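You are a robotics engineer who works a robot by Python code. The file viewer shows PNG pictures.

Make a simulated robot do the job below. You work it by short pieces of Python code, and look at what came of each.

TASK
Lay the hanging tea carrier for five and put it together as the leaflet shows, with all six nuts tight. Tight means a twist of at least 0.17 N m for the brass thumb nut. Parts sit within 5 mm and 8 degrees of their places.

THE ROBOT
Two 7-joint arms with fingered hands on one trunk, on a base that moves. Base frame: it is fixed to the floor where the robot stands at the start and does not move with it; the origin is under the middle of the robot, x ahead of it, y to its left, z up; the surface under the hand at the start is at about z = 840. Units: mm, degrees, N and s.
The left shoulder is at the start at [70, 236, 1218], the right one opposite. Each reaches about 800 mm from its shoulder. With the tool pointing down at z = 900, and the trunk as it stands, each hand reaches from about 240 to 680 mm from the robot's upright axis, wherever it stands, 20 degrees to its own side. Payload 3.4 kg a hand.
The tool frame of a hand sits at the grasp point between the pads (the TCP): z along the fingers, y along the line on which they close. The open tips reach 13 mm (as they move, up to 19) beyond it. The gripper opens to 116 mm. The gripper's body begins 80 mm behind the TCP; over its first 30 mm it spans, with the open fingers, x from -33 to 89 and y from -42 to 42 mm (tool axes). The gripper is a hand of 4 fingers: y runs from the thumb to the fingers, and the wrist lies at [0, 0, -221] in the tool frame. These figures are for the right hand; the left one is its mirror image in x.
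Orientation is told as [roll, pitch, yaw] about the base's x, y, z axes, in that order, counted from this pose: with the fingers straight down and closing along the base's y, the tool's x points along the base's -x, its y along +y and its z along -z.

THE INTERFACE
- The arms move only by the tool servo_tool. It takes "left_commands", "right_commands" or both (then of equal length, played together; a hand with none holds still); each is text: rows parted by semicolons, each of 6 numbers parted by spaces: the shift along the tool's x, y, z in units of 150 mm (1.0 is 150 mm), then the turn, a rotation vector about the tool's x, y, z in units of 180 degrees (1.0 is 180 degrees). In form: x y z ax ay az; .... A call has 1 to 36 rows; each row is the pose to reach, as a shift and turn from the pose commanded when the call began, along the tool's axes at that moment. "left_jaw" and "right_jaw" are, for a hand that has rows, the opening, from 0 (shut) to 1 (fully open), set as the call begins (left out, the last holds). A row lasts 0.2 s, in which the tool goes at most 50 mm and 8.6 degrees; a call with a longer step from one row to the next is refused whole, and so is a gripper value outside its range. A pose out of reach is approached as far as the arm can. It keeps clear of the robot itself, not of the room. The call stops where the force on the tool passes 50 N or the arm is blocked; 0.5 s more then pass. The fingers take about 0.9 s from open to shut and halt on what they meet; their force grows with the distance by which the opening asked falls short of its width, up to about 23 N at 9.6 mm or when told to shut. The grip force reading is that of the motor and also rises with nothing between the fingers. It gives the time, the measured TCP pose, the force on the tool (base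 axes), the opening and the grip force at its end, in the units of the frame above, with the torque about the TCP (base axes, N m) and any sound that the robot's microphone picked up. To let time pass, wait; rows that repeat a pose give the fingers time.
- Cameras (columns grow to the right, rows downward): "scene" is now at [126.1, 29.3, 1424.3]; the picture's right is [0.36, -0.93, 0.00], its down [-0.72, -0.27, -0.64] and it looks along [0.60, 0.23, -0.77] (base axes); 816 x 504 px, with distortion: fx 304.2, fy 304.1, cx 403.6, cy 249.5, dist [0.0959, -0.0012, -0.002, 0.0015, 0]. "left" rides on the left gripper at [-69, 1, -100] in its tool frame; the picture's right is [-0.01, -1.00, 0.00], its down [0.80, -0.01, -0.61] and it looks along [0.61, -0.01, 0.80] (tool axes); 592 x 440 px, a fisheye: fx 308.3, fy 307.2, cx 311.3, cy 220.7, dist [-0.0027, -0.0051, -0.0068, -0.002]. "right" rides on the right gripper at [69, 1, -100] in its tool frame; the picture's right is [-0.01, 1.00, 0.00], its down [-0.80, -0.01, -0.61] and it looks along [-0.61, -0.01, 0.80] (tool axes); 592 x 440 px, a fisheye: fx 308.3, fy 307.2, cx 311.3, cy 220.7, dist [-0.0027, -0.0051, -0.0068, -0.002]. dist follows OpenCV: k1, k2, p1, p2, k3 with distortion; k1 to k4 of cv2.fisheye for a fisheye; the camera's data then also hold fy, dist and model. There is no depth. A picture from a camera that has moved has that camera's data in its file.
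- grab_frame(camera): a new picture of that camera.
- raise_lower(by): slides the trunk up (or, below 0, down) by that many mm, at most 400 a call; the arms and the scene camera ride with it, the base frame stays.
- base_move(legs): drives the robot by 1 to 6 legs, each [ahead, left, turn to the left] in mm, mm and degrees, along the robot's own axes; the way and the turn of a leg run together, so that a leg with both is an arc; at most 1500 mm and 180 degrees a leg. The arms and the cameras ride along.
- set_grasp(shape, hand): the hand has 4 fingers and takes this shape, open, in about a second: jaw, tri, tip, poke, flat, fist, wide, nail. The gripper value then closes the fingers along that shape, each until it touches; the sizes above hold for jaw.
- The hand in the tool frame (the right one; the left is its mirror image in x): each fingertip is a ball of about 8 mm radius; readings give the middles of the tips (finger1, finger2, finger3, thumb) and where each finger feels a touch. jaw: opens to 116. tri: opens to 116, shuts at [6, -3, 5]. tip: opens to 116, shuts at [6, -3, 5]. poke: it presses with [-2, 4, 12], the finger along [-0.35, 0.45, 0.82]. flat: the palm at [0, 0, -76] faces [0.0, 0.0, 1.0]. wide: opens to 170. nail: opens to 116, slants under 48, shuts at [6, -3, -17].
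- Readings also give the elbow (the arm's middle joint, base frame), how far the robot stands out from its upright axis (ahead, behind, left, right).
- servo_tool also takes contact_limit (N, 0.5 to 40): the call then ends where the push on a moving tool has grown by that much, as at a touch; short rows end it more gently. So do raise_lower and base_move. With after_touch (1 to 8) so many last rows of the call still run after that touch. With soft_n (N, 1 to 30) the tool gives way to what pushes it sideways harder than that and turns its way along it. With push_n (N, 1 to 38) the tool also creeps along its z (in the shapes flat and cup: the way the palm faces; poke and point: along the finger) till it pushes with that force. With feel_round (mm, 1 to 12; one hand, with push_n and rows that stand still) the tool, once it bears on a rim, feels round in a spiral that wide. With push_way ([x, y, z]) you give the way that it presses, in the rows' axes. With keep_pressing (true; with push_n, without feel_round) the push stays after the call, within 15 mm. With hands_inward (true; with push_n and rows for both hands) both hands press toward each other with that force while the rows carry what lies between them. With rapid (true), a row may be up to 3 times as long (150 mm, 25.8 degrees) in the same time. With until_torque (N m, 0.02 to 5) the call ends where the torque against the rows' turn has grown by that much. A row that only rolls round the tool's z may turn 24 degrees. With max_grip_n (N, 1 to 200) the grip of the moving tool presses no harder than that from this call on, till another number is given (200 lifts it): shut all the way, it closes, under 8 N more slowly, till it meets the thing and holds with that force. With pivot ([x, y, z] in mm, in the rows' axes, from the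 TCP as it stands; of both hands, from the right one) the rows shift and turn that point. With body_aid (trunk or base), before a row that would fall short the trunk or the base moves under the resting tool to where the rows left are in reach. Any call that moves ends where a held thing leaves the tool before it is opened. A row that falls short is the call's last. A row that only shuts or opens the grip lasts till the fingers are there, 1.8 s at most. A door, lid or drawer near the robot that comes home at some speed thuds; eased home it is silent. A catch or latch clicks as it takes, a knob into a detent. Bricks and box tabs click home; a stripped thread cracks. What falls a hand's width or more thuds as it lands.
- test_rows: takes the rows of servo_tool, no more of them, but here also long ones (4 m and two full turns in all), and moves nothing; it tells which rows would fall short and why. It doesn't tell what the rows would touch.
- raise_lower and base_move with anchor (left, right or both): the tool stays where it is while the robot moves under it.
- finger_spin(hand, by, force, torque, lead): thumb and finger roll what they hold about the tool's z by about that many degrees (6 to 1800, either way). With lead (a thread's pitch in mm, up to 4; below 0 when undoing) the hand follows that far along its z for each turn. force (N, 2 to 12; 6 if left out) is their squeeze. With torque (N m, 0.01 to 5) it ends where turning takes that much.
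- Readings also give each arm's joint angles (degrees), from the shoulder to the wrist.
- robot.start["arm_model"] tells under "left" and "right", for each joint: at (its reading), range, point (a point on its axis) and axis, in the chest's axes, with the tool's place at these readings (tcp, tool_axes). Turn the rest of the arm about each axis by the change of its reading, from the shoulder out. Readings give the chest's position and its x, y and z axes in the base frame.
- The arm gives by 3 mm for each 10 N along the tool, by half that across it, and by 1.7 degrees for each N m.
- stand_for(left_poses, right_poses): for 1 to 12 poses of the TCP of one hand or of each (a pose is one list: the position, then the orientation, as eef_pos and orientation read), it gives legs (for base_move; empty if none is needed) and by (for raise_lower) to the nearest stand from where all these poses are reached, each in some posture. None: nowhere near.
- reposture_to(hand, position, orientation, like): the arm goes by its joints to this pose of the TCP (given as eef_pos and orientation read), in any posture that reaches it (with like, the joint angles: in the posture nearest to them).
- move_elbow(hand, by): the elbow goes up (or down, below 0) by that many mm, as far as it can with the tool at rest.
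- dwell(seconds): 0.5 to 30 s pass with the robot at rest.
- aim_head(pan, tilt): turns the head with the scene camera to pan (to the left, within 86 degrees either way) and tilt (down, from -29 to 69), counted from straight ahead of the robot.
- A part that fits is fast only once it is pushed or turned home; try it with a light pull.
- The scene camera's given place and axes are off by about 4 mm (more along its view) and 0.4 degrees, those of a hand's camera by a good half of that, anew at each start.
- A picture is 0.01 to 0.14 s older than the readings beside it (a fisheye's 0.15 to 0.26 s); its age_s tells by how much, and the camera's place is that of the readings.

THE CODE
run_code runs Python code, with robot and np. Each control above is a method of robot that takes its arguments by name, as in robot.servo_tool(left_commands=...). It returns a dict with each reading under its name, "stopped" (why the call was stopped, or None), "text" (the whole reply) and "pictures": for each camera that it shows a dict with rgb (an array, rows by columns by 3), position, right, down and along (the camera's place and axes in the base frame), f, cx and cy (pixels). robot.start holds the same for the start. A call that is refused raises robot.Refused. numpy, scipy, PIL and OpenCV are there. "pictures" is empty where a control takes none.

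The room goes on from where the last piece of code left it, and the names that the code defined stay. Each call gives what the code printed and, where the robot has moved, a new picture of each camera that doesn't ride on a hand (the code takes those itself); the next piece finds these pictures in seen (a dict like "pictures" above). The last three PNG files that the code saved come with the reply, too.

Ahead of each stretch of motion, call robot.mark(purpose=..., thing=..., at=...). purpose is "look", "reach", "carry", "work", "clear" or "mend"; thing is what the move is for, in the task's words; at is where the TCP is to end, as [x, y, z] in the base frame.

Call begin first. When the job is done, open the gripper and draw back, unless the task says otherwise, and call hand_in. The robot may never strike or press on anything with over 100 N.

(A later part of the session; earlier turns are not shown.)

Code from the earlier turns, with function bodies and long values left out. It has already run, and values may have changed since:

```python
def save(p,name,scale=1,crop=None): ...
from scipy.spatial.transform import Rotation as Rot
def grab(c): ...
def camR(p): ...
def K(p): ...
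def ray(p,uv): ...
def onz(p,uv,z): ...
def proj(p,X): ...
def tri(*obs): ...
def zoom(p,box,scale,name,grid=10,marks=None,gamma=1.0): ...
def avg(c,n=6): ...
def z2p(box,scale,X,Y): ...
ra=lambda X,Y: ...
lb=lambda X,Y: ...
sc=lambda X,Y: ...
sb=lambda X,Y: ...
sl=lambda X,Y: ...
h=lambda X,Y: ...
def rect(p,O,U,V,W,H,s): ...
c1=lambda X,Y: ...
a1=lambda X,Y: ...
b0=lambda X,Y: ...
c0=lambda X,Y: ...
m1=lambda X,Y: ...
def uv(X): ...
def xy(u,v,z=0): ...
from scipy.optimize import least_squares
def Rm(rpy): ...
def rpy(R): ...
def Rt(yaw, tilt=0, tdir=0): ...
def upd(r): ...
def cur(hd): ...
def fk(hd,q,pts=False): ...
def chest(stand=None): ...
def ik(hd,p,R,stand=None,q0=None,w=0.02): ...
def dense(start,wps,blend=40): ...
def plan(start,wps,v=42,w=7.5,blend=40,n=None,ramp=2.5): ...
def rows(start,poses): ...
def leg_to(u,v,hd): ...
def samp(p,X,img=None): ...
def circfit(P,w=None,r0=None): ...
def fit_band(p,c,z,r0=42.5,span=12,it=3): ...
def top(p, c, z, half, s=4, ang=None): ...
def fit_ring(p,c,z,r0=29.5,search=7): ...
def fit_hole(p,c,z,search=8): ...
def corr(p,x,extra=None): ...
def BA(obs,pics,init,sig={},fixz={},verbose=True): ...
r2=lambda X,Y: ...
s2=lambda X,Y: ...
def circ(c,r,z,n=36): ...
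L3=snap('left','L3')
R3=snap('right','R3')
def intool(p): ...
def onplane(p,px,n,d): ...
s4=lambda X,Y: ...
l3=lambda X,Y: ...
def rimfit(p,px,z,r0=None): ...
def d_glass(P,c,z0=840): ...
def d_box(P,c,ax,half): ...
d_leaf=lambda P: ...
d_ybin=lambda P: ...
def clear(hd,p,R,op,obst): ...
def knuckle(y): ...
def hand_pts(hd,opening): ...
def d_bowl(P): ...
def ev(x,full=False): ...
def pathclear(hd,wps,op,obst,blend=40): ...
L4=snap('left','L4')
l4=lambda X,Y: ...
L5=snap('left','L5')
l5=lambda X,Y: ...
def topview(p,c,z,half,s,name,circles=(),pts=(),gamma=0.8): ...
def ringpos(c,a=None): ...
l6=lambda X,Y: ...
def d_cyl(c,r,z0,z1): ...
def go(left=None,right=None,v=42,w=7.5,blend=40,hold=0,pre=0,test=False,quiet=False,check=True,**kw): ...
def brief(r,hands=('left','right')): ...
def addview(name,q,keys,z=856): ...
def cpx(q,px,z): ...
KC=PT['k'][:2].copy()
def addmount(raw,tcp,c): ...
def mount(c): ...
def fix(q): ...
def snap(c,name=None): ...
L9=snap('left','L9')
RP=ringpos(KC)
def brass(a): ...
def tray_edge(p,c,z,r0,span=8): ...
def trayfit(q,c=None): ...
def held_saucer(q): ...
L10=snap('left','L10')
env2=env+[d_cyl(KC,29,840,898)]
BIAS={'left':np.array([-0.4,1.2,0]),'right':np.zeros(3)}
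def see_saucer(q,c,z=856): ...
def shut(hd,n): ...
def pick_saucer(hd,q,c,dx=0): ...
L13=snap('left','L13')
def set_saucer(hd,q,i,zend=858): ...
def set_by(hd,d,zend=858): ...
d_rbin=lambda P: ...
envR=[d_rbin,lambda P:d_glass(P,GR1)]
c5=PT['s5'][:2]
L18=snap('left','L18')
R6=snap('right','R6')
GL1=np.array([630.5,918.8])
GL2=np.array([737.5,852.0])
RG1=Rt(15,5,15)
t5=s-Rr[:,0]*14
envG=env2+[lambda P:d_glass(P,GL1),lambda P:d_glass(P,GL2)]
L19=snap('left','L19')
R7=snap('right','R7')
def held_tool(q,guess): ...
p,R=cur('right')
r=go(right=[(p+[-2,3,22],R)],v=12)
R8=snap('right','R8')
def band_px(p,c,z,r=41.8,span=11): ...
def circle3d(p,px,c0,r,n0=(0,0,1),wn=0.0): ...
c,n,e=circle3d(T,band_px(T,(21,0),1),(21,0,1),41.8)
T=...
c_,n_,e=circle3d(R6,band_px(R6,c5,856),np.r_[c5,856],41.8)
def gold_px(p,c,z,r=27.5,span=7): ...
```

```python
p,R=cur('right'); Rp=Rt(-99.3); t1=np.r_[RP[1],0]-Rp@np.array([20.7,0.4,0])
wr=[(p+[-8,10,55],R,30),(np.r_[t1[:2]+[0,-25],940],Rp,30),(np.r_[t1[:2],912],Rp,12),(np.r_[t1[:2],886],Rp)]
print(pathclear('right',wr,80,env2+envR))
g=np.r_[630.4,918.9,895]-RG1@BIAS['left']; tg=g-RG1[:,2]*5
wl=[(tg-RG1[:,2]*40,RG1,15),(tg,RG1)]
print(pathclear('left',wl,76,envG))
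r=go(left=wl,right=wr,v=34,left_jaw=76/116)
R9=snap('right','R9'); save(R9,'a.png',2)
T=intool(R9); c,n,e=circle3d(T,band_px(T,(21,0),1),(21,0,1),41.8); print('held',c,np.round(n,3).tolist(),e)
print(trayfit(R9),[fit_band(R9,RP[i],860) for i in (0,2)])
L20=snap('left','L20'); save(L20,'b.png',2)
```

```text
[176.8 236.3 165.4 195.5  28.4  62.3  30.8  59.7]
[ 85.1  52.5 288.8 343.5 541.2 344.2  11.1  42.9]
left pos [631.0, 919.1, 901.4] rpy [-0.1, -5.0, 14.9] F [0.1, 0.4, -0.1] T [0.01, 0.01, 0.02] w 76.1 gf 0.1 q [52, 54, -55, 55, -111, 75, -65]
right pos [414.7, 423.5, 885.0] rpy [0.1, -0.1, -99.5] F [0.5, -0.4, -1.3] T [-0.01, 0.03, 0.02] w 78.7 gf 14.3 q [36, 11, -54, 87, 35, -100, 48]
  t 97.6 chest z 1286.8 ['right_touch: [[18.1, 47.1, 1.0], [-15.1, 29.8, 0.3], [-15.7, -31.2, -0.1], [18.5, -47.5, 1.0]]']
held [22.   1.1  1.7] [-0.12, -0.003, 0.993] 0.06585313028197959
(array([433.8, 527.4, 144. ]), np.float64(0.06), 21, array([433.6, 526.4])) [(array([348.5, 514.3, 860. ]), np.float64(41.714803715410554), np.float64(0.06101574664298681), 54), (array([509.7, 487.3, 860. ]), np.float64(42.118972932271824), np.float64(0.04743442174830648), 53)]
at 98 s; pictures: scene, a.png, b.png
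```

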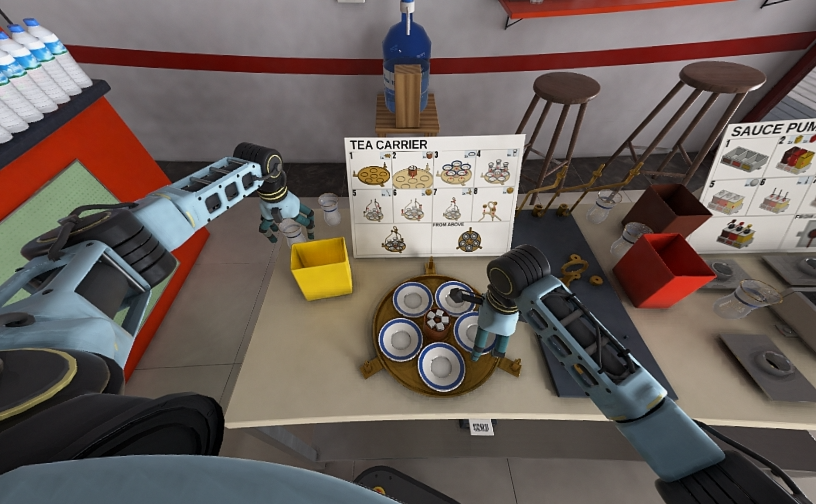

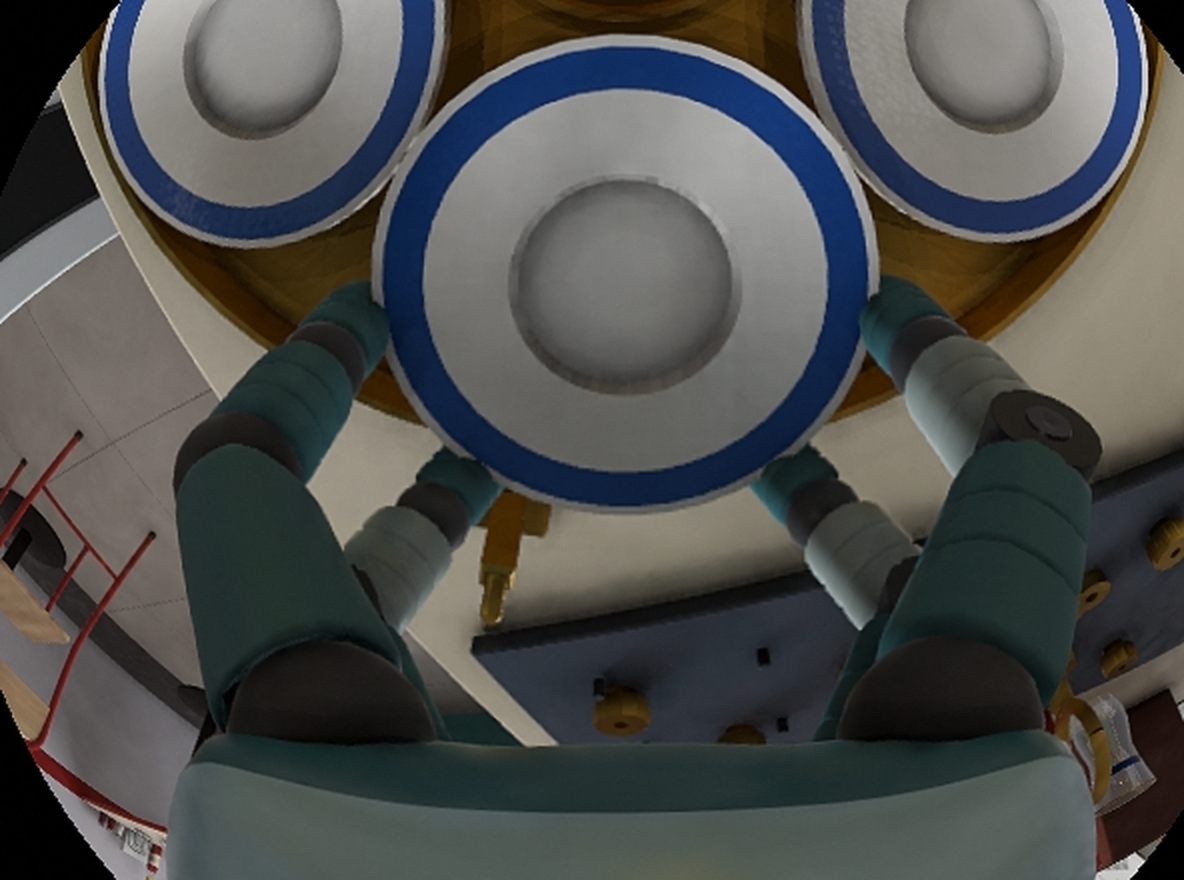

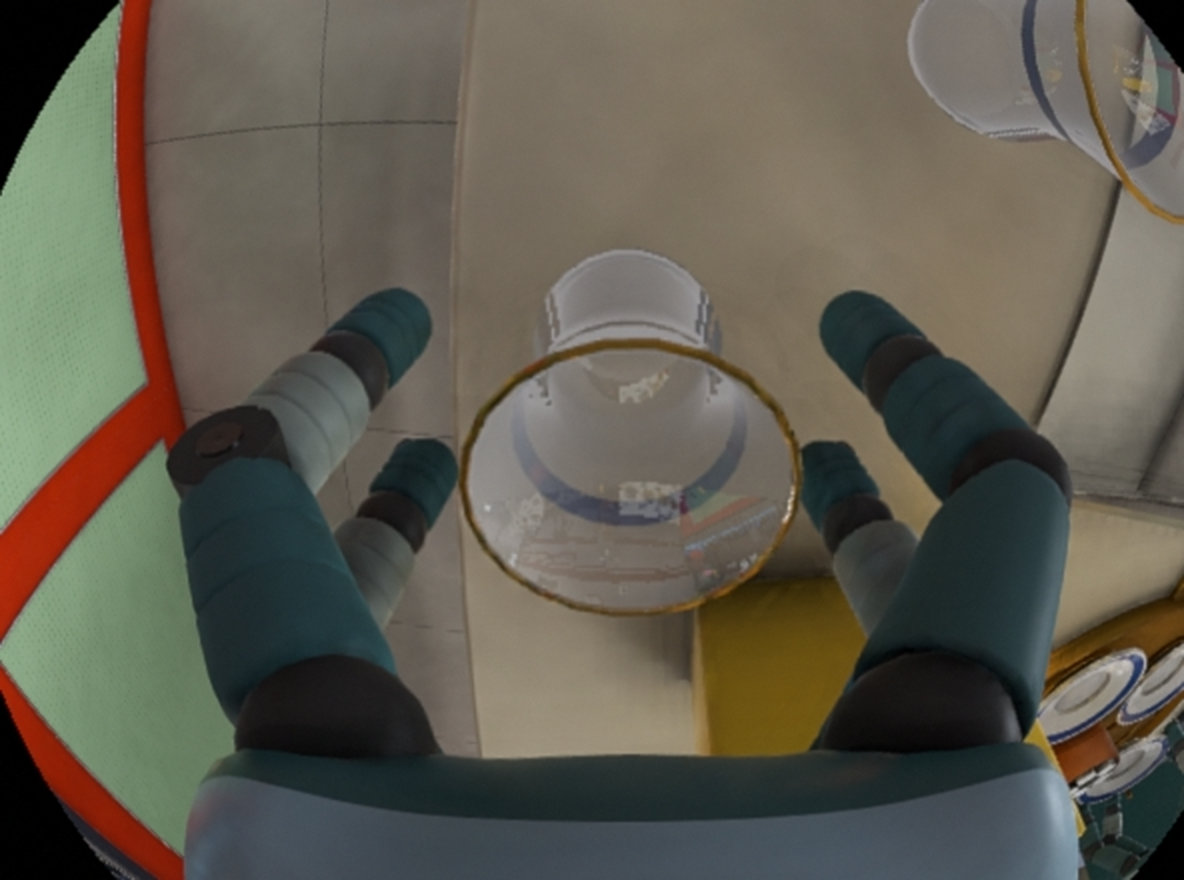

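```python
r=set_by('right',np.array([0.5,-0.8]),zend=859)
R10=snap('right','R10'); save(R10,'a.png',2)
T=intool(R10); c,n,e=circle3d(T,band_px(T,(21,0),1),(21,0,1),41.8); print('held',c,np.round(n,3).tolist(),e, cur('right')[0]+cur('right')[1]@c)
print(trayfit(R10),[fit_band(R10,RP[i],860) for i in (0,2)])
```

```text
right pos [414.4, 422.9, 862.3] rpy [0.1, 0.0, -99.5] F [0.3, -2.1, 0.9] T [0.06, -0.01, -0.04] w 79.3 gf 13.9 q [35, 11, -54, 84, 34, -97, 47]
  t 99.8 chest z 1286.8 ['right_touch: [[18.5, 46.2, -0.2], [-15.5, 30.6, -0.2], [-15.5, -31.4, -0.1], [17.6, -48.6, -0.4]]', "stopped in row 6 (right hand): the force on the tool changed by as much as was asked; the commanded pose now lies on the row's line, as far along as the tool got"]
held [22.2  0.7  0.2] [-0.067, 0.003, 0.998] 0.04577831555724998 [418.7 444.7 862.1]
(array([433.2, 527.3, 143.8]), np.float64(0.03), 23, array([433.1, 526.7])) [(array([348. , 513.9, 860. ]), np.float64(41.54632926762872), np.float64(0.05829423280840018), 49), (array([508.8, 487.7, 860. ]), np.float64(42.38040963675005), np.float64(0.05869416780711134), 38)]
at 100 s; pictures: scene, a.png
```

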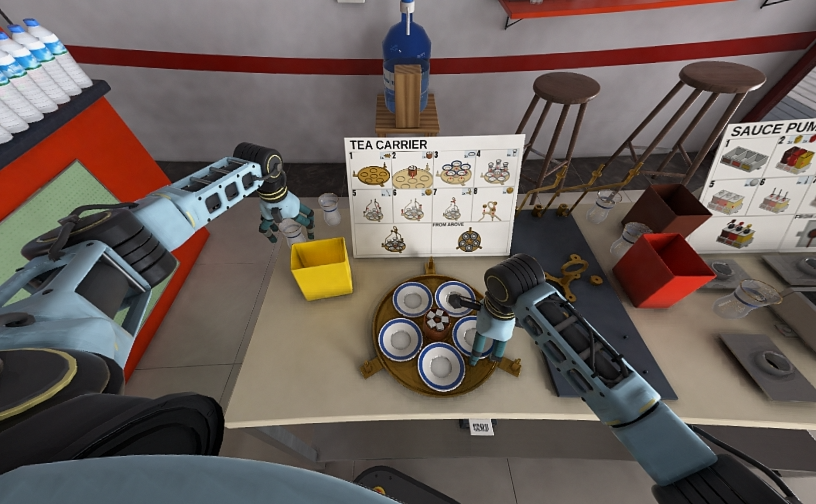

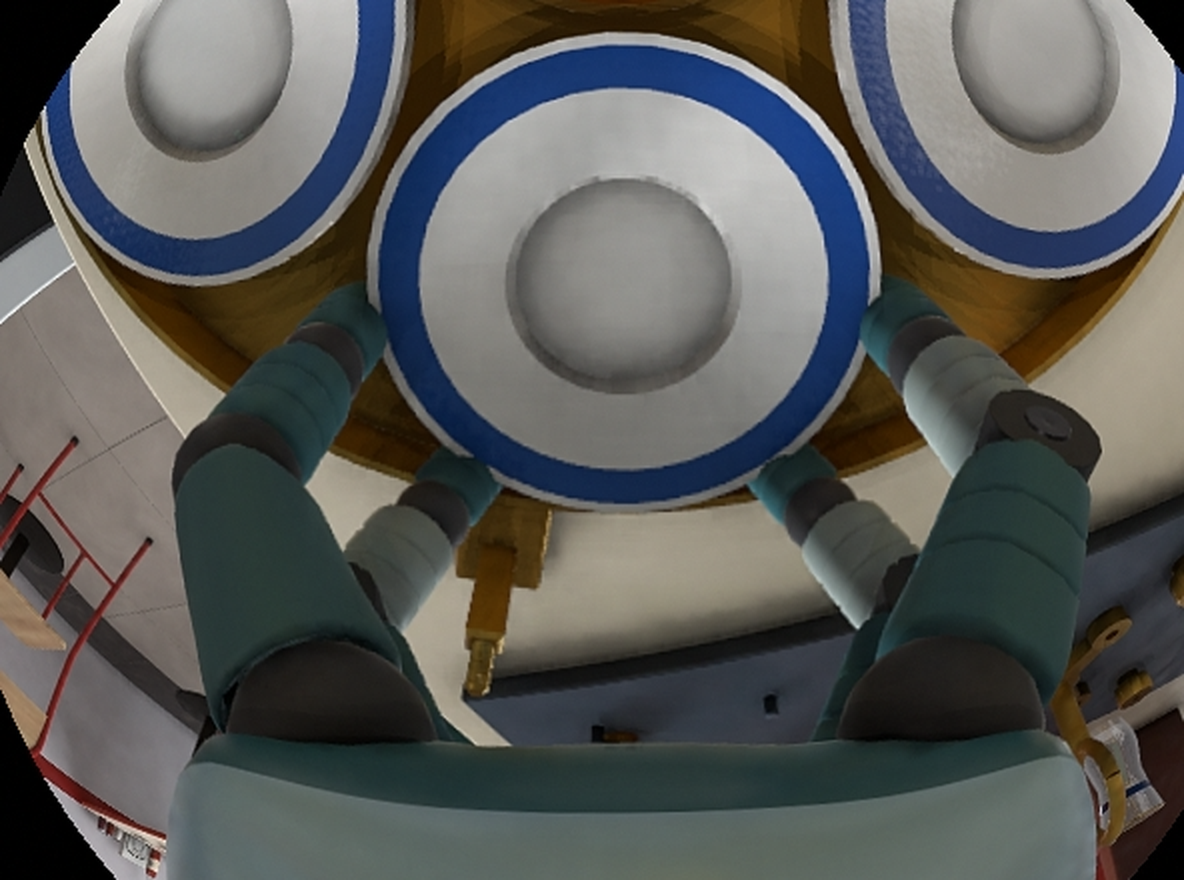

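```python
p,R=cur('right')
first=[(p+R[:,0]*1.5+[0,0,2.5],R),(p+R[:,0]*3+[0,0,9],R),(p+R[:,0]*3+[0,0,24],R)]
rest=plan(first[-1],[(p+[0,-5,110],R,50),(np.array([400,170,1050.]),Rt(-70))],ramp=1.5)
cmd=rows((p,R),first+rest); print(robot.test_rows(right_commands=cmd)['text'])
robot.mark(purpose='clear',thing='fifth saucer',at=[400,170,1050])
r=upd(robot.servo_tool(right_commands=cmd,right_jaw=98/116)); brief(r,['right'])
S11=snap('scene'); tf=trayfit(S11); print(tf)
for i in range(5): f=fit_band(S11,RP[i],860); print(i,f[0][:2]-RP[i],round(f[1],1),f[3])
topview(S11,KC,860,200,3.5,'a.png',circles=[(q,48) for q in RP])
robot.mark(purpose='reach',thing='first tea glass',at=list(tg))
r=shut('left',9)
L21=snap('left','L21'); save(L21,'b.png',2)
```

```text
every row is in reach
right fingertips at the last pose, as now bent (base frame): [[441.0, 206.0, 1045.0], [437.0, 164.0, 1046.0], [375.0, 141.0, 1045.0], [343.0, 169.0, 1045.0]]
right pos [400.7, 170.8, 1051.7] rpy [0.1, -0.3, -70.1] F [0.0, 1.1, -0.1] T [0.05, -0.01, 0.0] w 96.6 gf 0.0 q [59, 53, -53, 99, 74, -104, 4]
  t 103.3 chest z 1287.2 []
(array([430.7, 528.1, 142.4]), np.float64(0.34), 112, array([431.1, 528.8]))
0 [ 0.7 -0.5] 41.6 90
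1 [0.6 0.4] 41.7 90
2 [ 0.7 -0.9] 41.7 63
3 [ 1.2 -0.7] 41.5 53
4 [-0.2 -0.7] 41.6 74
left pos [630.9, 918.7, 901.3] rpy [0.0, -5.0, 14.9] F [-0.4, -0.6, -0.2] T [0.0, 0.02, 0.02] w 23.4 gf 6.6 q [52, 53, -55, 54, -111, 75, -65]
  t 105.8 chest z 1287.2 ['left_touch: [[-15.7, 13.1, 2.8], [15.0, 17.3, 4.3], [16.2, -14.6, 3.8], [-13.7, -16.8, 0.2]]']
  tips [[-18.9, 19.3, 4.1], [18.6, 21.3, 5.5], [19.1, -19.7, 5.4], [-18.9, -17.0, 4.1]]
at 106 s; pictures: scene, a.png, b.png
```

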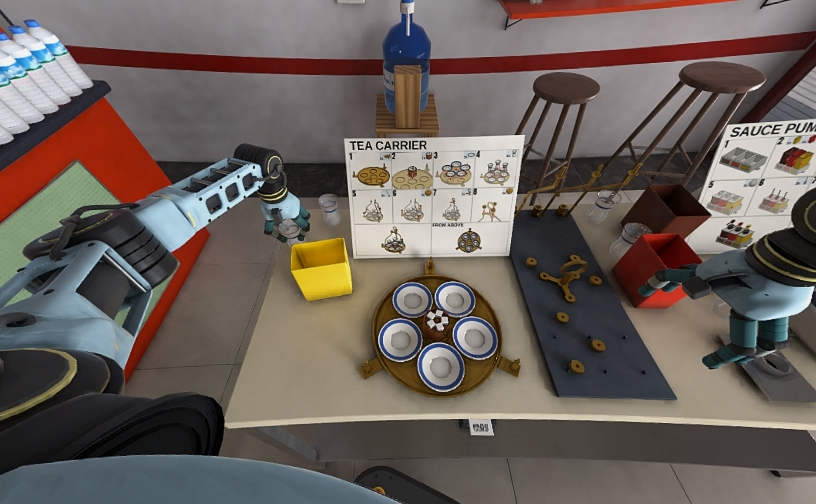

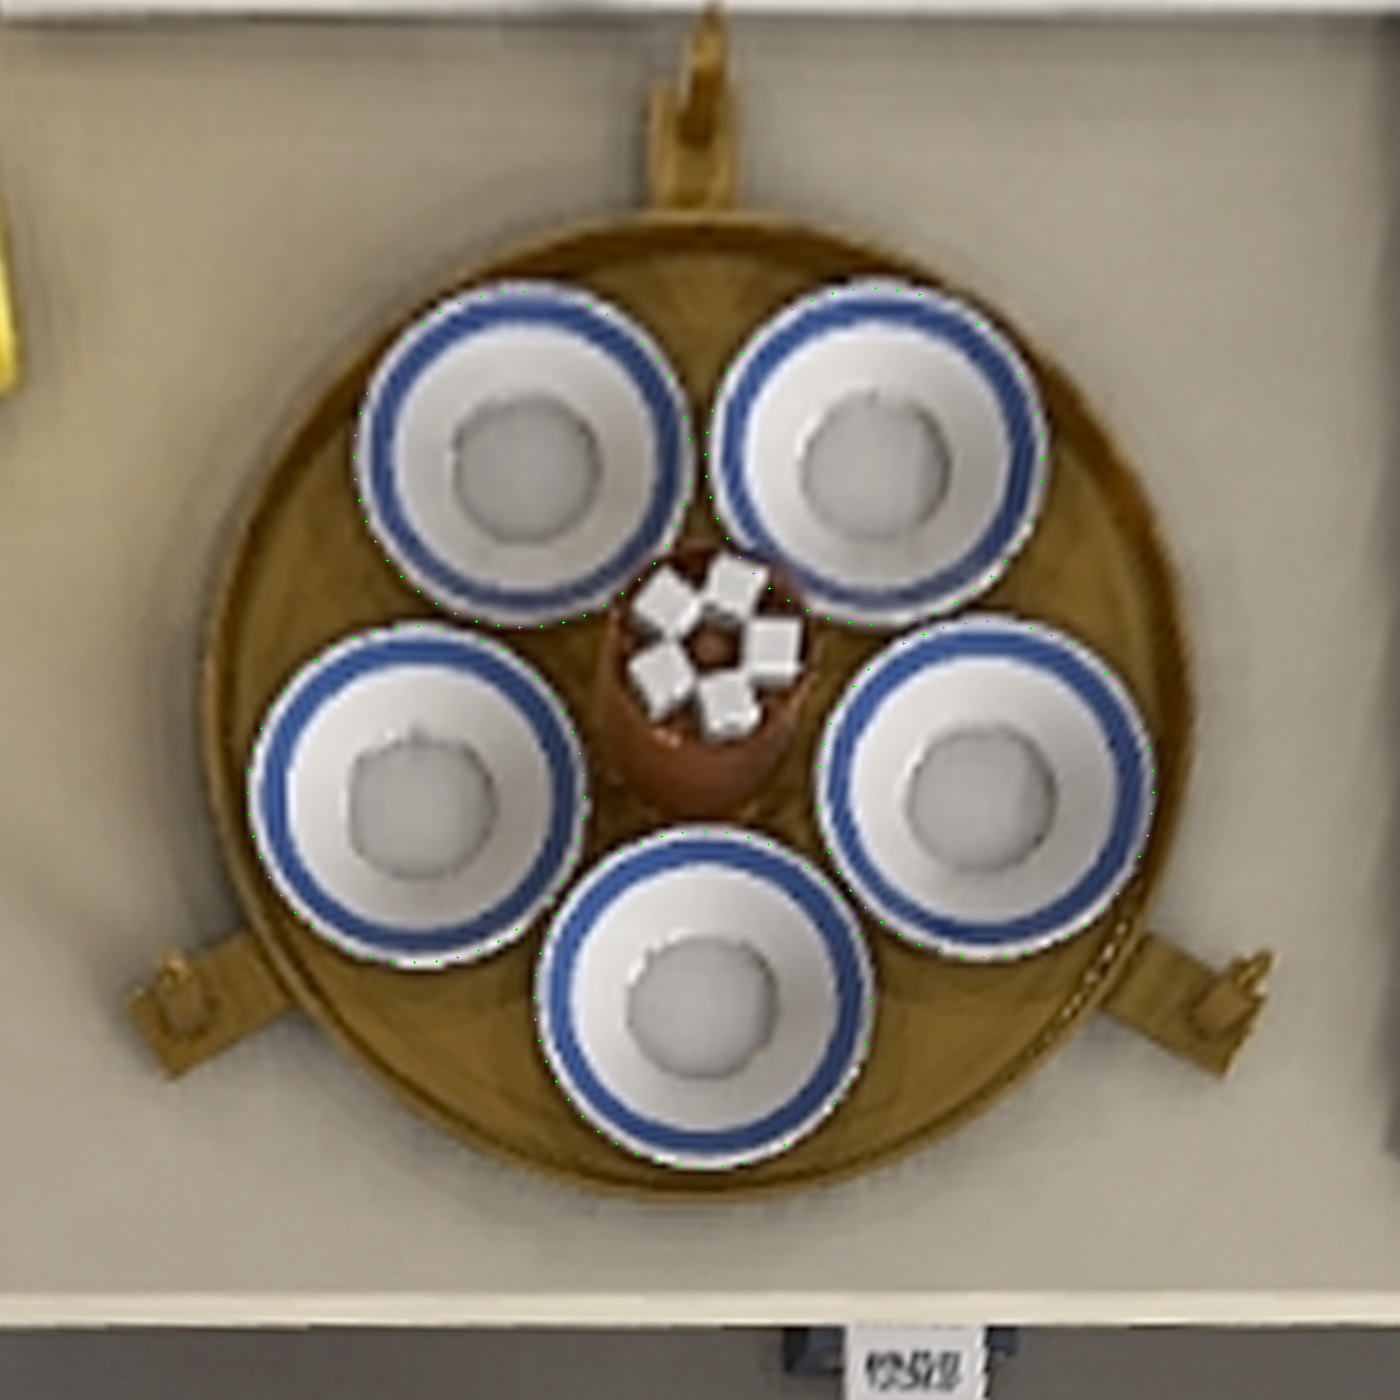

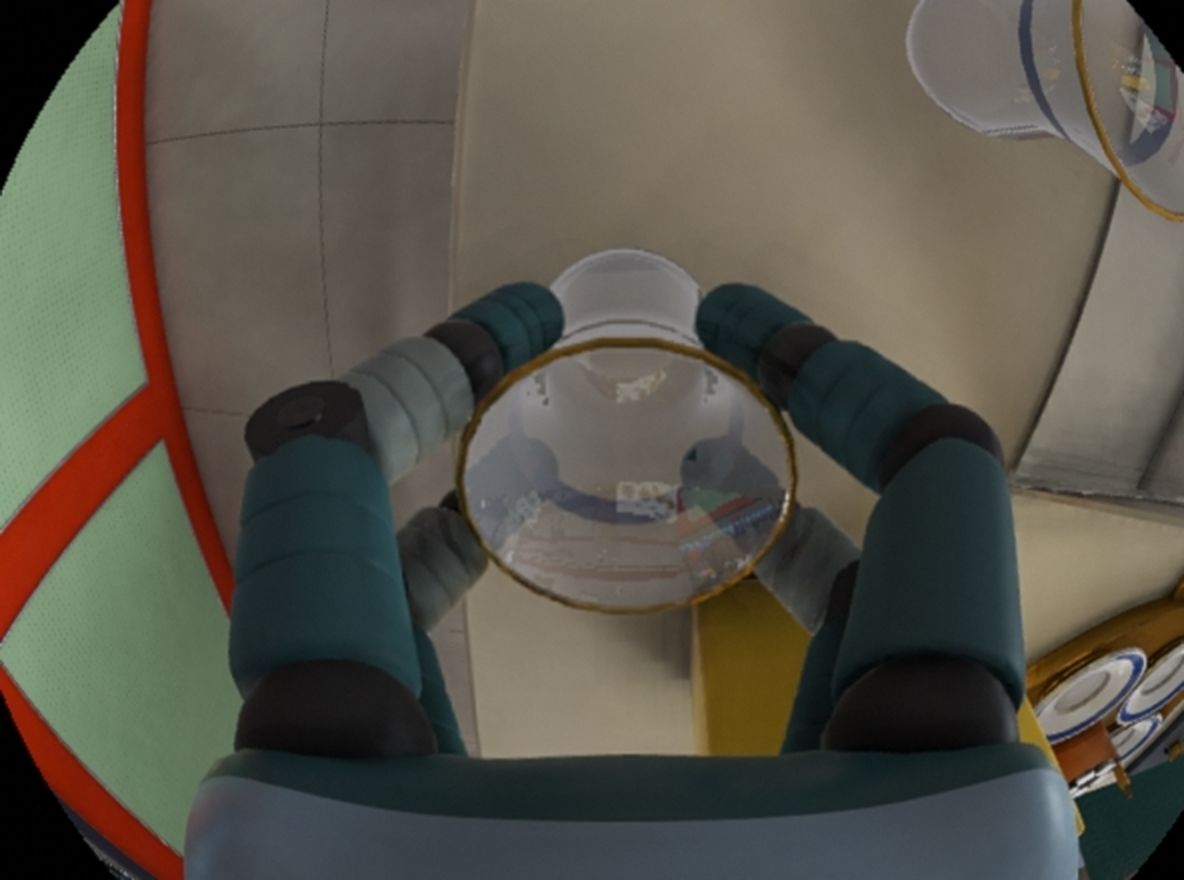

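```python
def glass_in_hand(q,guess):
    # rim circle in 3D (base frame)
    px=gold_px(q,guess[:2],guess[2]); c,n,e=circle3d(q,px,guess,27.8); return c,n,round(e,2),len(px)
p,R=cur('left'); print(glass_in_hand(L21,np.r_[630.5,919,926]))
off=np.array([630.5,919,926])-p
hov=np.r_[RP[3],926+10+25]-off
wl=[(p+[-8,-2,160],R,60),(xy(290,640,1062),R,80),(hov+[0,0,45],R,30),(hov,R)]
ps,rs=dense(cur('left'),wl); print(pathclear('left',wl,24,envG[:-2]+envG[-1:]),'glass-bin',d_ybin(ps+off+[0,0,-66]).min()-28)
robot.mark(purpose='carry',thing='first tea glass',at=list(hov-[0,0,25]))
r=go(left=wl,v=36,pre=1)
L22=snap('left','L22'); save(L22,'a.png',2)
print(glass_in_hand(L22,cur('left')[0]+off),fit_band(L22,RP[3],860),trayfit(L22))
```

```text
(array([630.3, 919.3, 926.9]), array([0., 0., 1.]), np.float64(0.1), 74)
[ 94.6  54.2  82.3 147.7 206.   37.   46.3] glass-bin 16.88646145770975
left pos [489.8, 589.0, 937.5] rpy [0.0, -5.1, 14.9] F [-0.3, -1.0, -0.3] T [0.01, 0.0, 0.0] w 21.6 gf 9.2 q [53, 36, -67, 98, -124, 93, -6]
  t 110.9 chest z 1287.5 ['left_touch: [[-16.2, 13.0, 1.4], [13.9, 16.8, 4.6], [15.9, -15.0, 3.9], [-15.1, -13.3, 2.1]]']
(array([487.8, 589.7, 965.7]), array([-0.1, -0. ,  1. ]), np.float64(0.1), 63) (array([490.1, 587.7, 860. ]), np.float64(42.24103530859184), np.float64(0.07562839638026375), 46) (array([430.2, 527.9, 143.4]), np.float64(0.2), 83, array([430.3, 527.9]))
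at 111 s; pictures: scene, a.png
```

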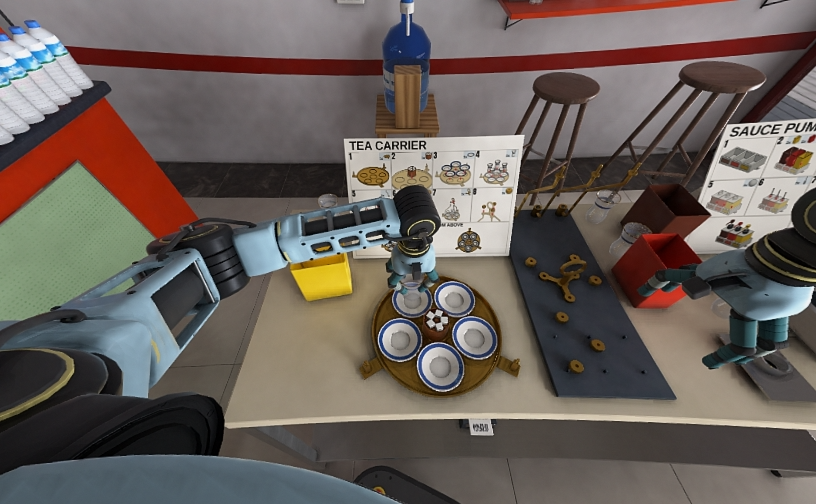

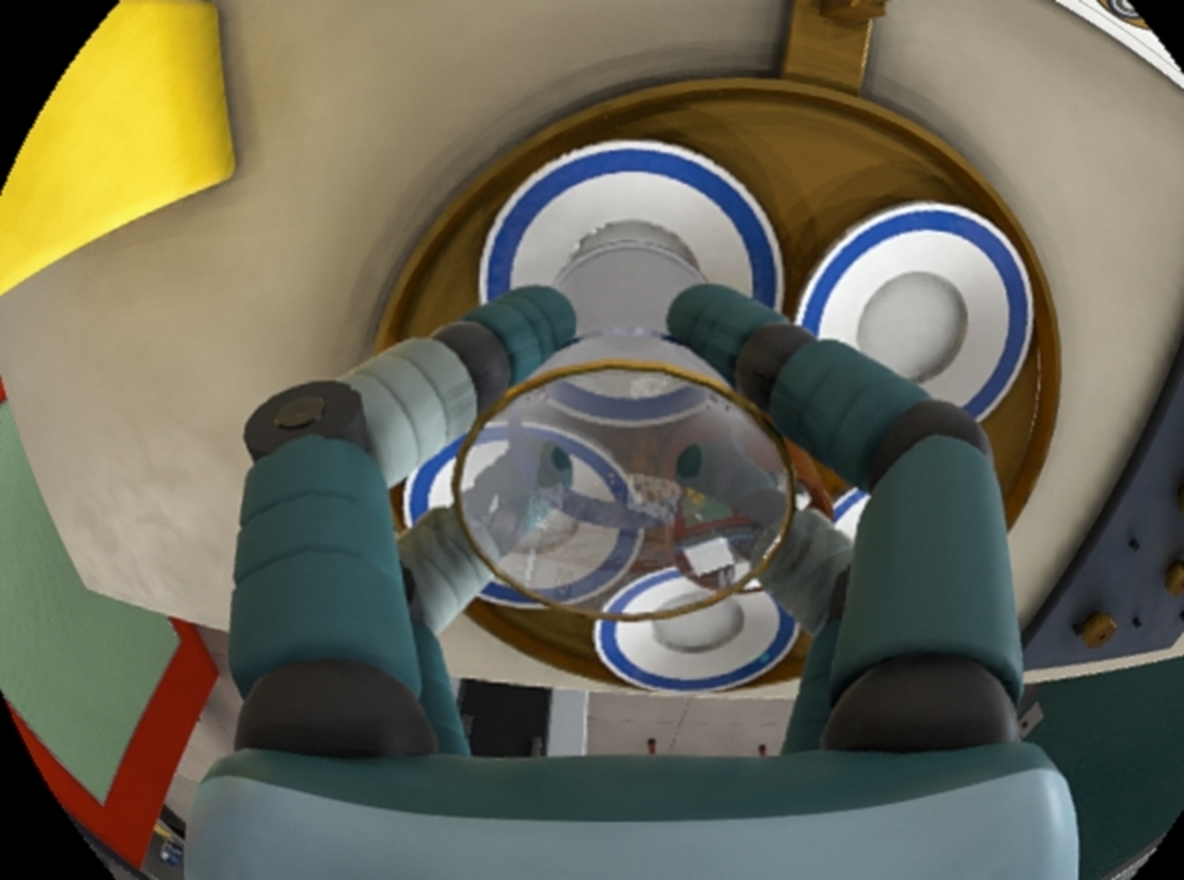

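```python
def saucer_seen(q,i):
    f=fit_band(q,RP[i],860); o=np.array(q['position'])
    if f and f[3]>35 and f[2]<0.25: return 0.5*(f[0]+o+(f[0]-o)*41.8/f[1])[:2]
    return ringpos(trayfit(q)[3])[i]
def set_glass(hd,q,i,guess,run=True):
    p,R=cur(hd); c,n,e,k=glass_in_hand(q,guess); foot=c-86*n; s=saucer_seen(q,i)
    ax=np.cross(n,[0,0,1]); Q=Rot.from_rotvec(ax/max(np.linalg.norm(ax),1e-9)*np.arccos(n[2])).as_matrix()
    print('rim',c,'n',np.round(n,3).tolist(),e,k,'foot',foot,'saucer',s)
    at=lambda z:np.r_[s,z]+Q@(p-foot)
    R2_=Q@R; print('new rpy',rpy(R2_),'tcp at seat',at(850))
    if run: return go(**{hd:[(at(863),R2_,5),(at(844),R2_)]},v=9,w=4,contact_limit=2.5)
r=set_glass('left',L22,3,cur('left')[0]+off+[-2,0,2])
L23=snap('left','L23'); save(L23,'a.png',2)
c,n,e,k=glass_in_hand(L23,cur('left')[0]+[0,0,28]); print(c,np.round(n,3).tolist(),e,k,'foot',c-86*n,fit_band(L23,RP[3],860))
```

```text
rim [487.7 589.7 965.6] n [-0.074, 0.005, 0.997] 0.07 56 foot [494.1 589.3 879.8] saucer [490.4 587.8]
new rpy [ 1.4 -1.  14.8] tcp at seat [490.4 587.2 907.9]
left pos [491.6, 586.9, 907.7] rpy [1.3, -1.1, 14.8] F [-0.7, 0.1, -0.3] T [0.0, 0.01, 0.01] w 21.6 gf 8.8 q [52, 33, -68, 91, -122, 91, -10]
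  t 113.1 chest z 1287.4 ['left_touch: [[-15.9, 12.9, 1.5], [14.0, 15.6, 4.3], [15.6, -14.4, 2.9], [-15.1, -12.0, 1.9]]', "stopped in row 7 (left hand): the force on the tool changed by as much as was asked; the commanded pose now lies on the row's line, as far along as the tool got"]
[491.5 587.5 936.5] [-0.006, -0.003, 1.0] 0.09 55 foot [492.  587.8 850.5] (array([492.9, 587.6, 860. ]), np.float64(41.49839388866698), np.float64(0.056996932637154885), 46)
at 113 s; pictures: scene, a.png
```

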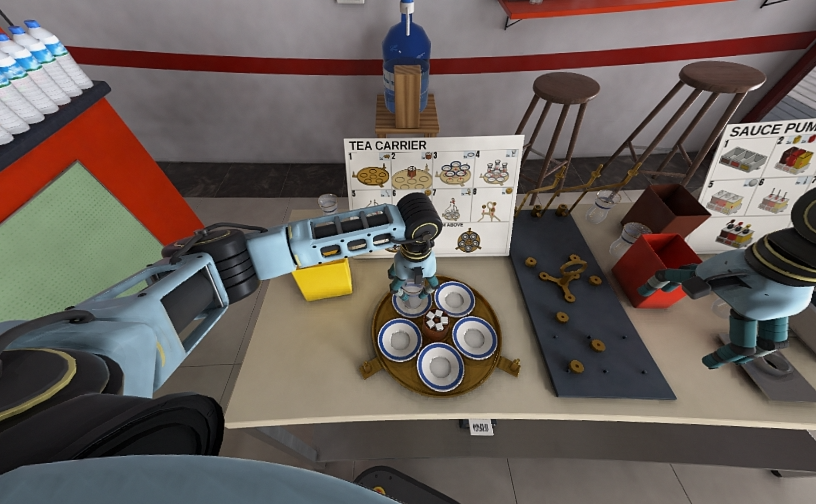

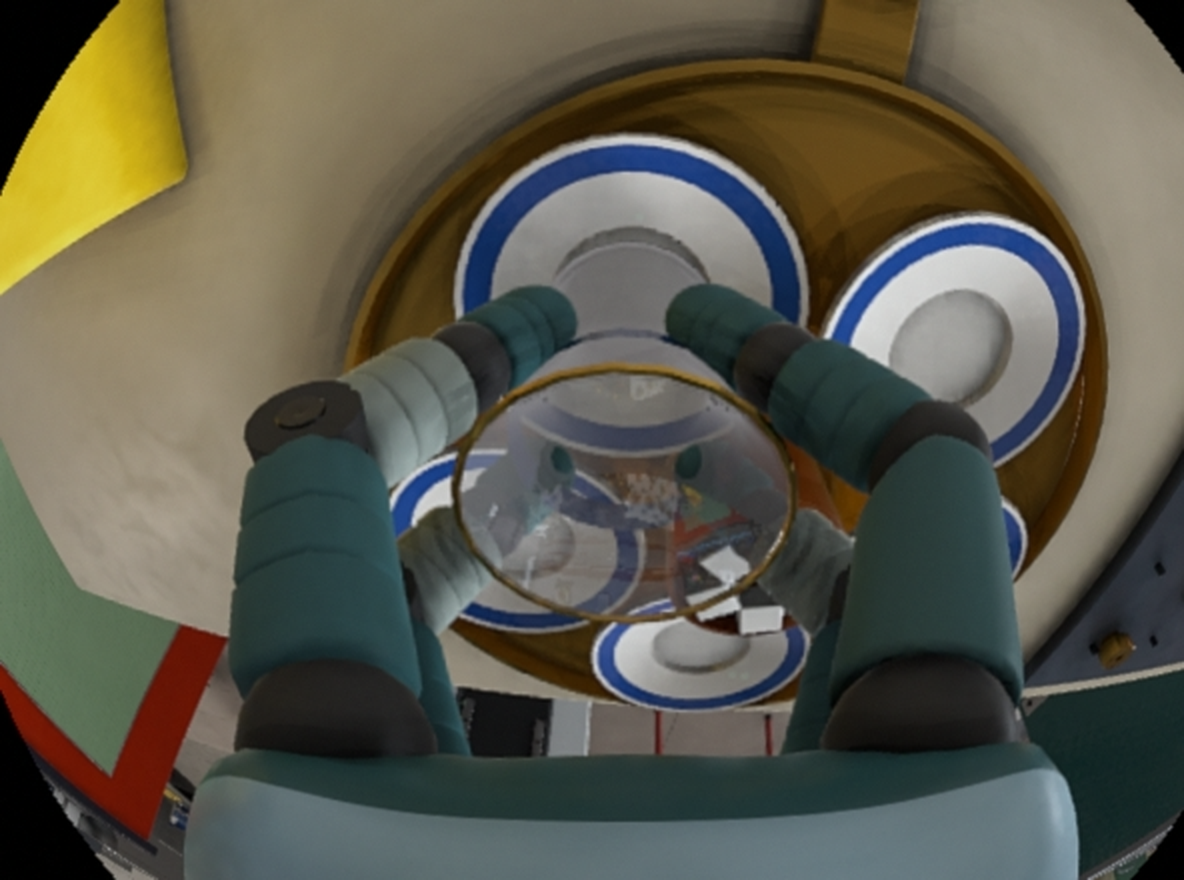

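```python
prof=np.array([[19,0],[22,8],[23,18],[22.5,28],[20,42],[19.5,50],[21,60],[24,72],[28,86]],float)
q=fix(L4); m=np.concatenate([circ(np.array([736.8,852.6]),r_,840+z_,60) for r_,z_ in prof]+[circ(np.array([629,918]),r_,840+z_,60) for r_,z_ in prof])
q5=fix(L5); zoom(q5,(380,0,592,200),6,'a.png',marks=proj(q5,m[:540]))
q7=fix(R3); zoom(q7,(150,160,240,260),12,'b.png')
for th in (15,20,22,24,26,28):
    R=Rt(8,th,8); print(th,ik('left',np.r_[GL2,905]-R[:,2]*5,R))
```

```text
15 (array([  69.3,   25.3,  -60.8,   11.6, -115.2,   59. ,  -83. ]), 9.21877534256485)
20 (array([  65.2,   31.4,  -61.7,   24.6, -116.9,   57.4,  -75.8]), 0.1015548762484639)
22 (array([  62.8,   35.3,  -62.4,   32.7, -118.2,   56.4,  -71. ]), 0.05563057358534964)
24 (array([  61.1,   38. ,  -63. ,   38.3, -119.5,   54.9,  -67.2]), 0.04023421661049152)
26 (array([  59.7,   40.3,  -63.7,   42.8, -120.9,   53.3,  -63.9]), 0.032074267766013353)
28 (array([  58.5,   42.2,  -64.5,   46.6, -122.5,   51.5,  -60.7]), 0.0269140610809517)
at 113 s; pictures: a.png, b.png
```

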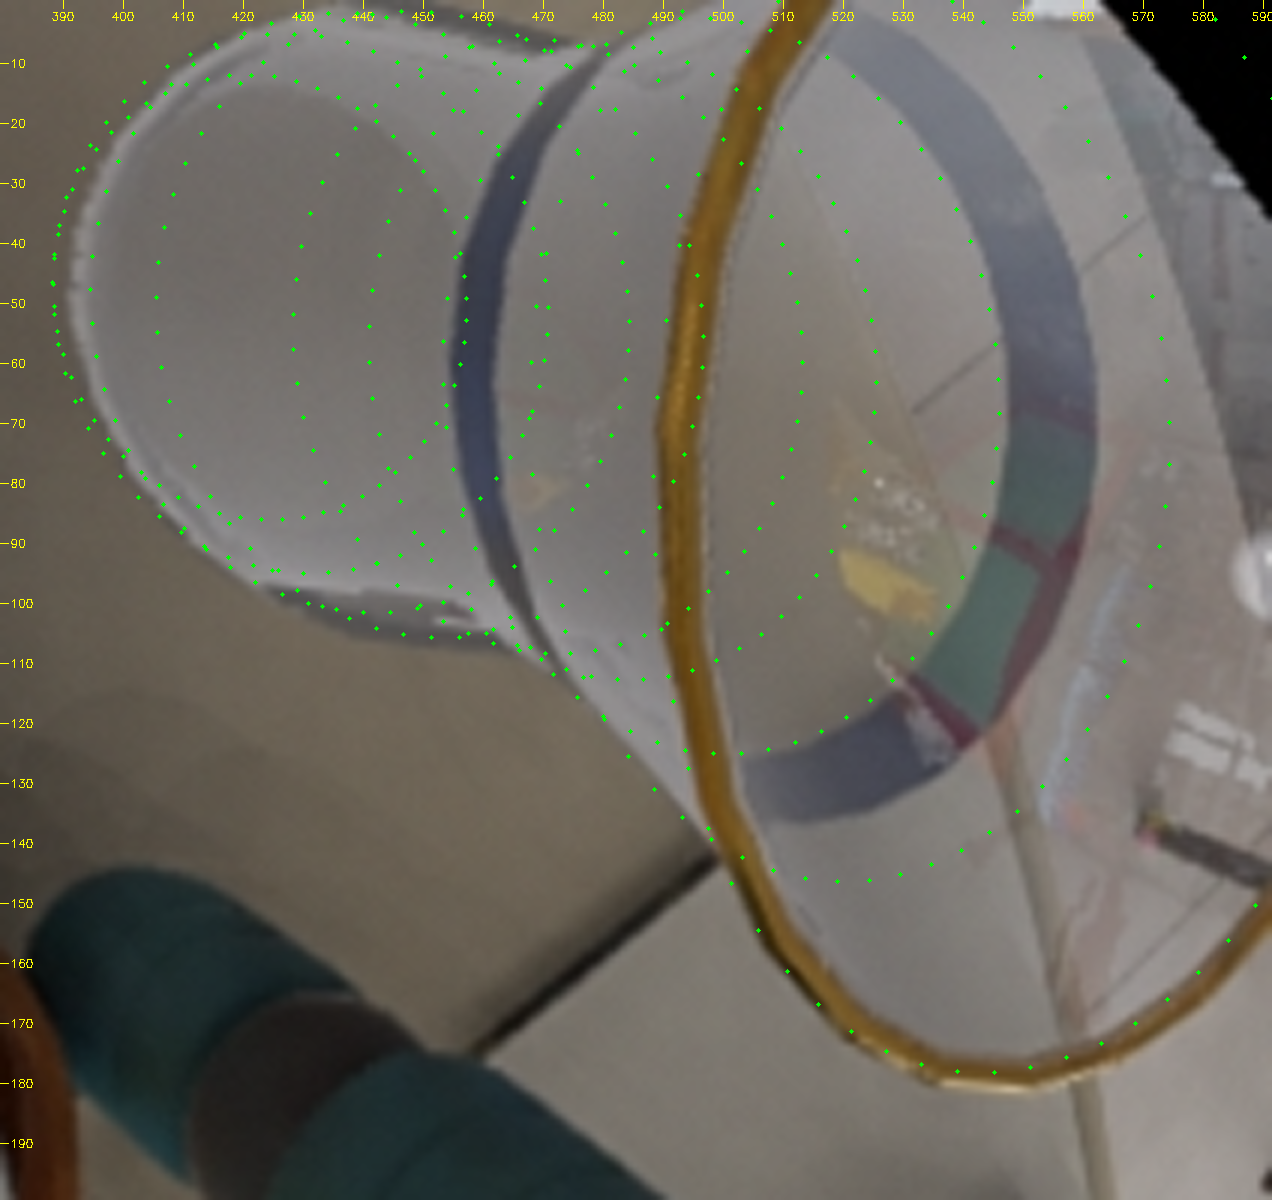

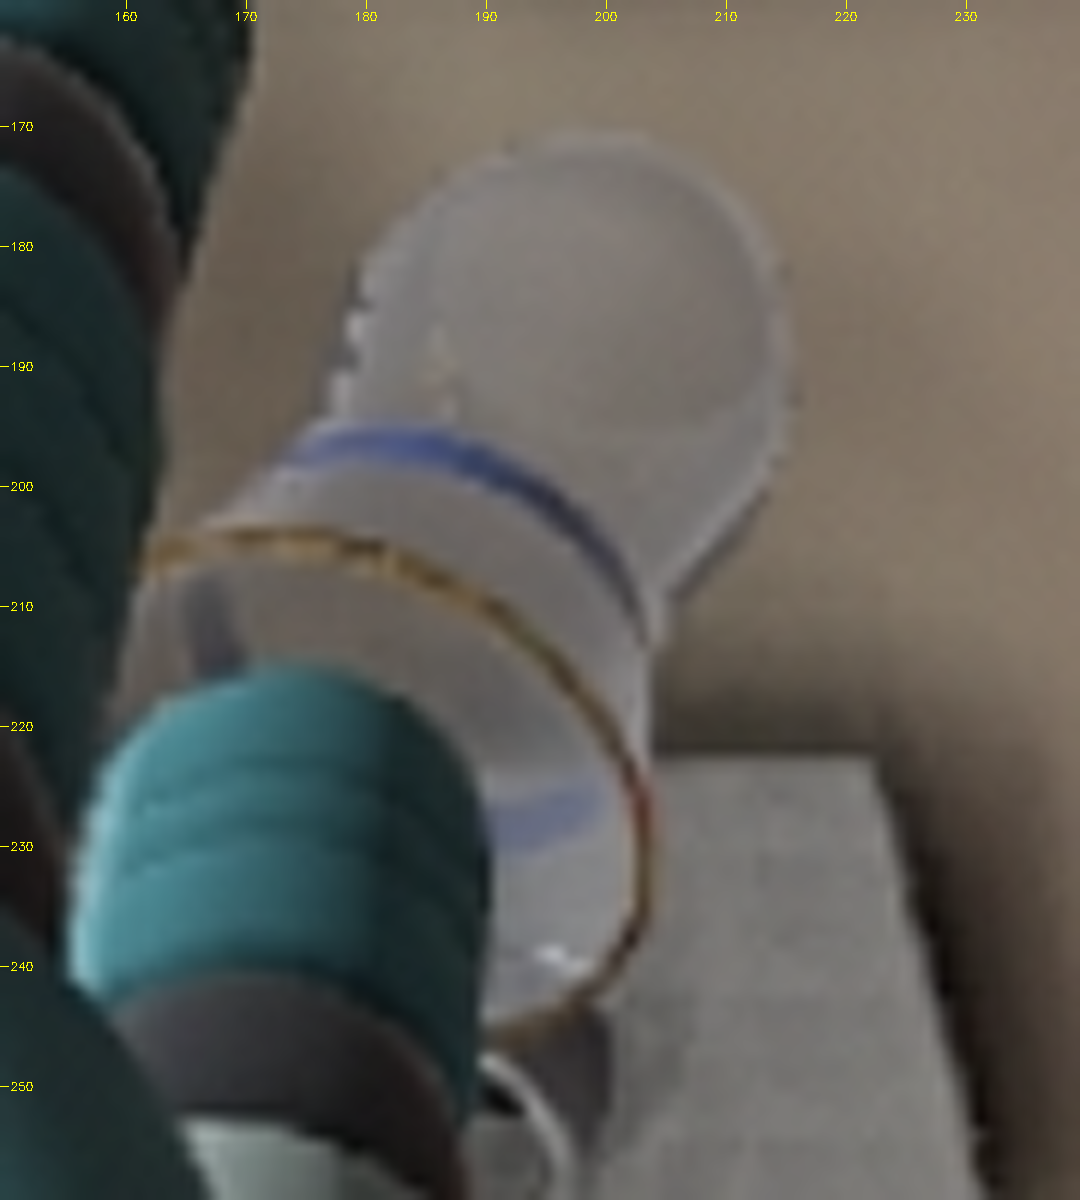

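```python
for yaw,td in[(8,8),(0,0),(-8,-8),(-15,-10),(16,12),(25,15)]:
    R=Rt(yaw,23,td); t=np.r_[GL2,902]-R[:,2]*5
    print(yaw,td,np.min([clear('left',t-R[:,2]*s,R,68,[lambda P:d_glass(P,GL2),d_leaf,d_ybin]) for s in range(0,100,10)],0),ik('left',t,R)[0][3].round(),round(R[2,1],2))
```

```text
8 8 [ 6.7  5.2 97.8] 35.0 -0.0
0 0 [  6.7   9.2 100.4] 34.0 0.0
-8 -8 [  6.7  13.4 104.6] 31.0 0.0
-15 -10 [  6.1  14.3 100.9] 30.0 0.03
16 12 [ 6.2  0.5 96.9] 34.0 -0.03
25 15 [ 5.6 -3.1 97.2] 34.0 -0.07
at 113 s; pictures: none, as the robot has not moved
```

```python
RG2=Rt(-8,23,-8); t2=np.r_[GL2,902]-RG2[:,2]*5
p,R=cur('left'); envH=env2+[lambda P:d_glass(P,GL2),lambda P:d_glass(P,RP[3],850)]
wl=[(p+[0,0,95],R,45),(xy(330,720,1045),Rt(0,12,0),70),(t2-RG2[:,2]*115,RG2,25),(t2-RG2[:,2]*55,RG2)]
print(pathclear('left',wl,70,envH))
robot.mark(purpose='reach',thing='second tea glass (after letting go of the first)',at=list(t2))
r=go(left=wl,pre=3,left_jaw=69/116)
L24=snap('left','L24'); save(L24,'a.png',2)
c,n,e,k=glass_in_hand(L24,np.r_[GL2,926]); print(c,np.round(n,3).tolist(),e,k)
```

```text
[ 13.6  37.8  67.6 135.2 193.4  18.4  28.1   9.1]
left pos [713.1, 857.8, 957.8] rpy [0.0, -22.7, -8.0] F [0.4, 0.2, -0.3] T [-0.04, 0.03, 0.01] w 68.7 gf 0.2 q [58, 50, -56, 57, -114, 63, -82]
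  t 118.1 chest z 1287.1 []
[737.1 851.1 926.9] [-0.014, 0.051, 0.999] 0.07 89
at 118 s; pictures: scene, a.png
```

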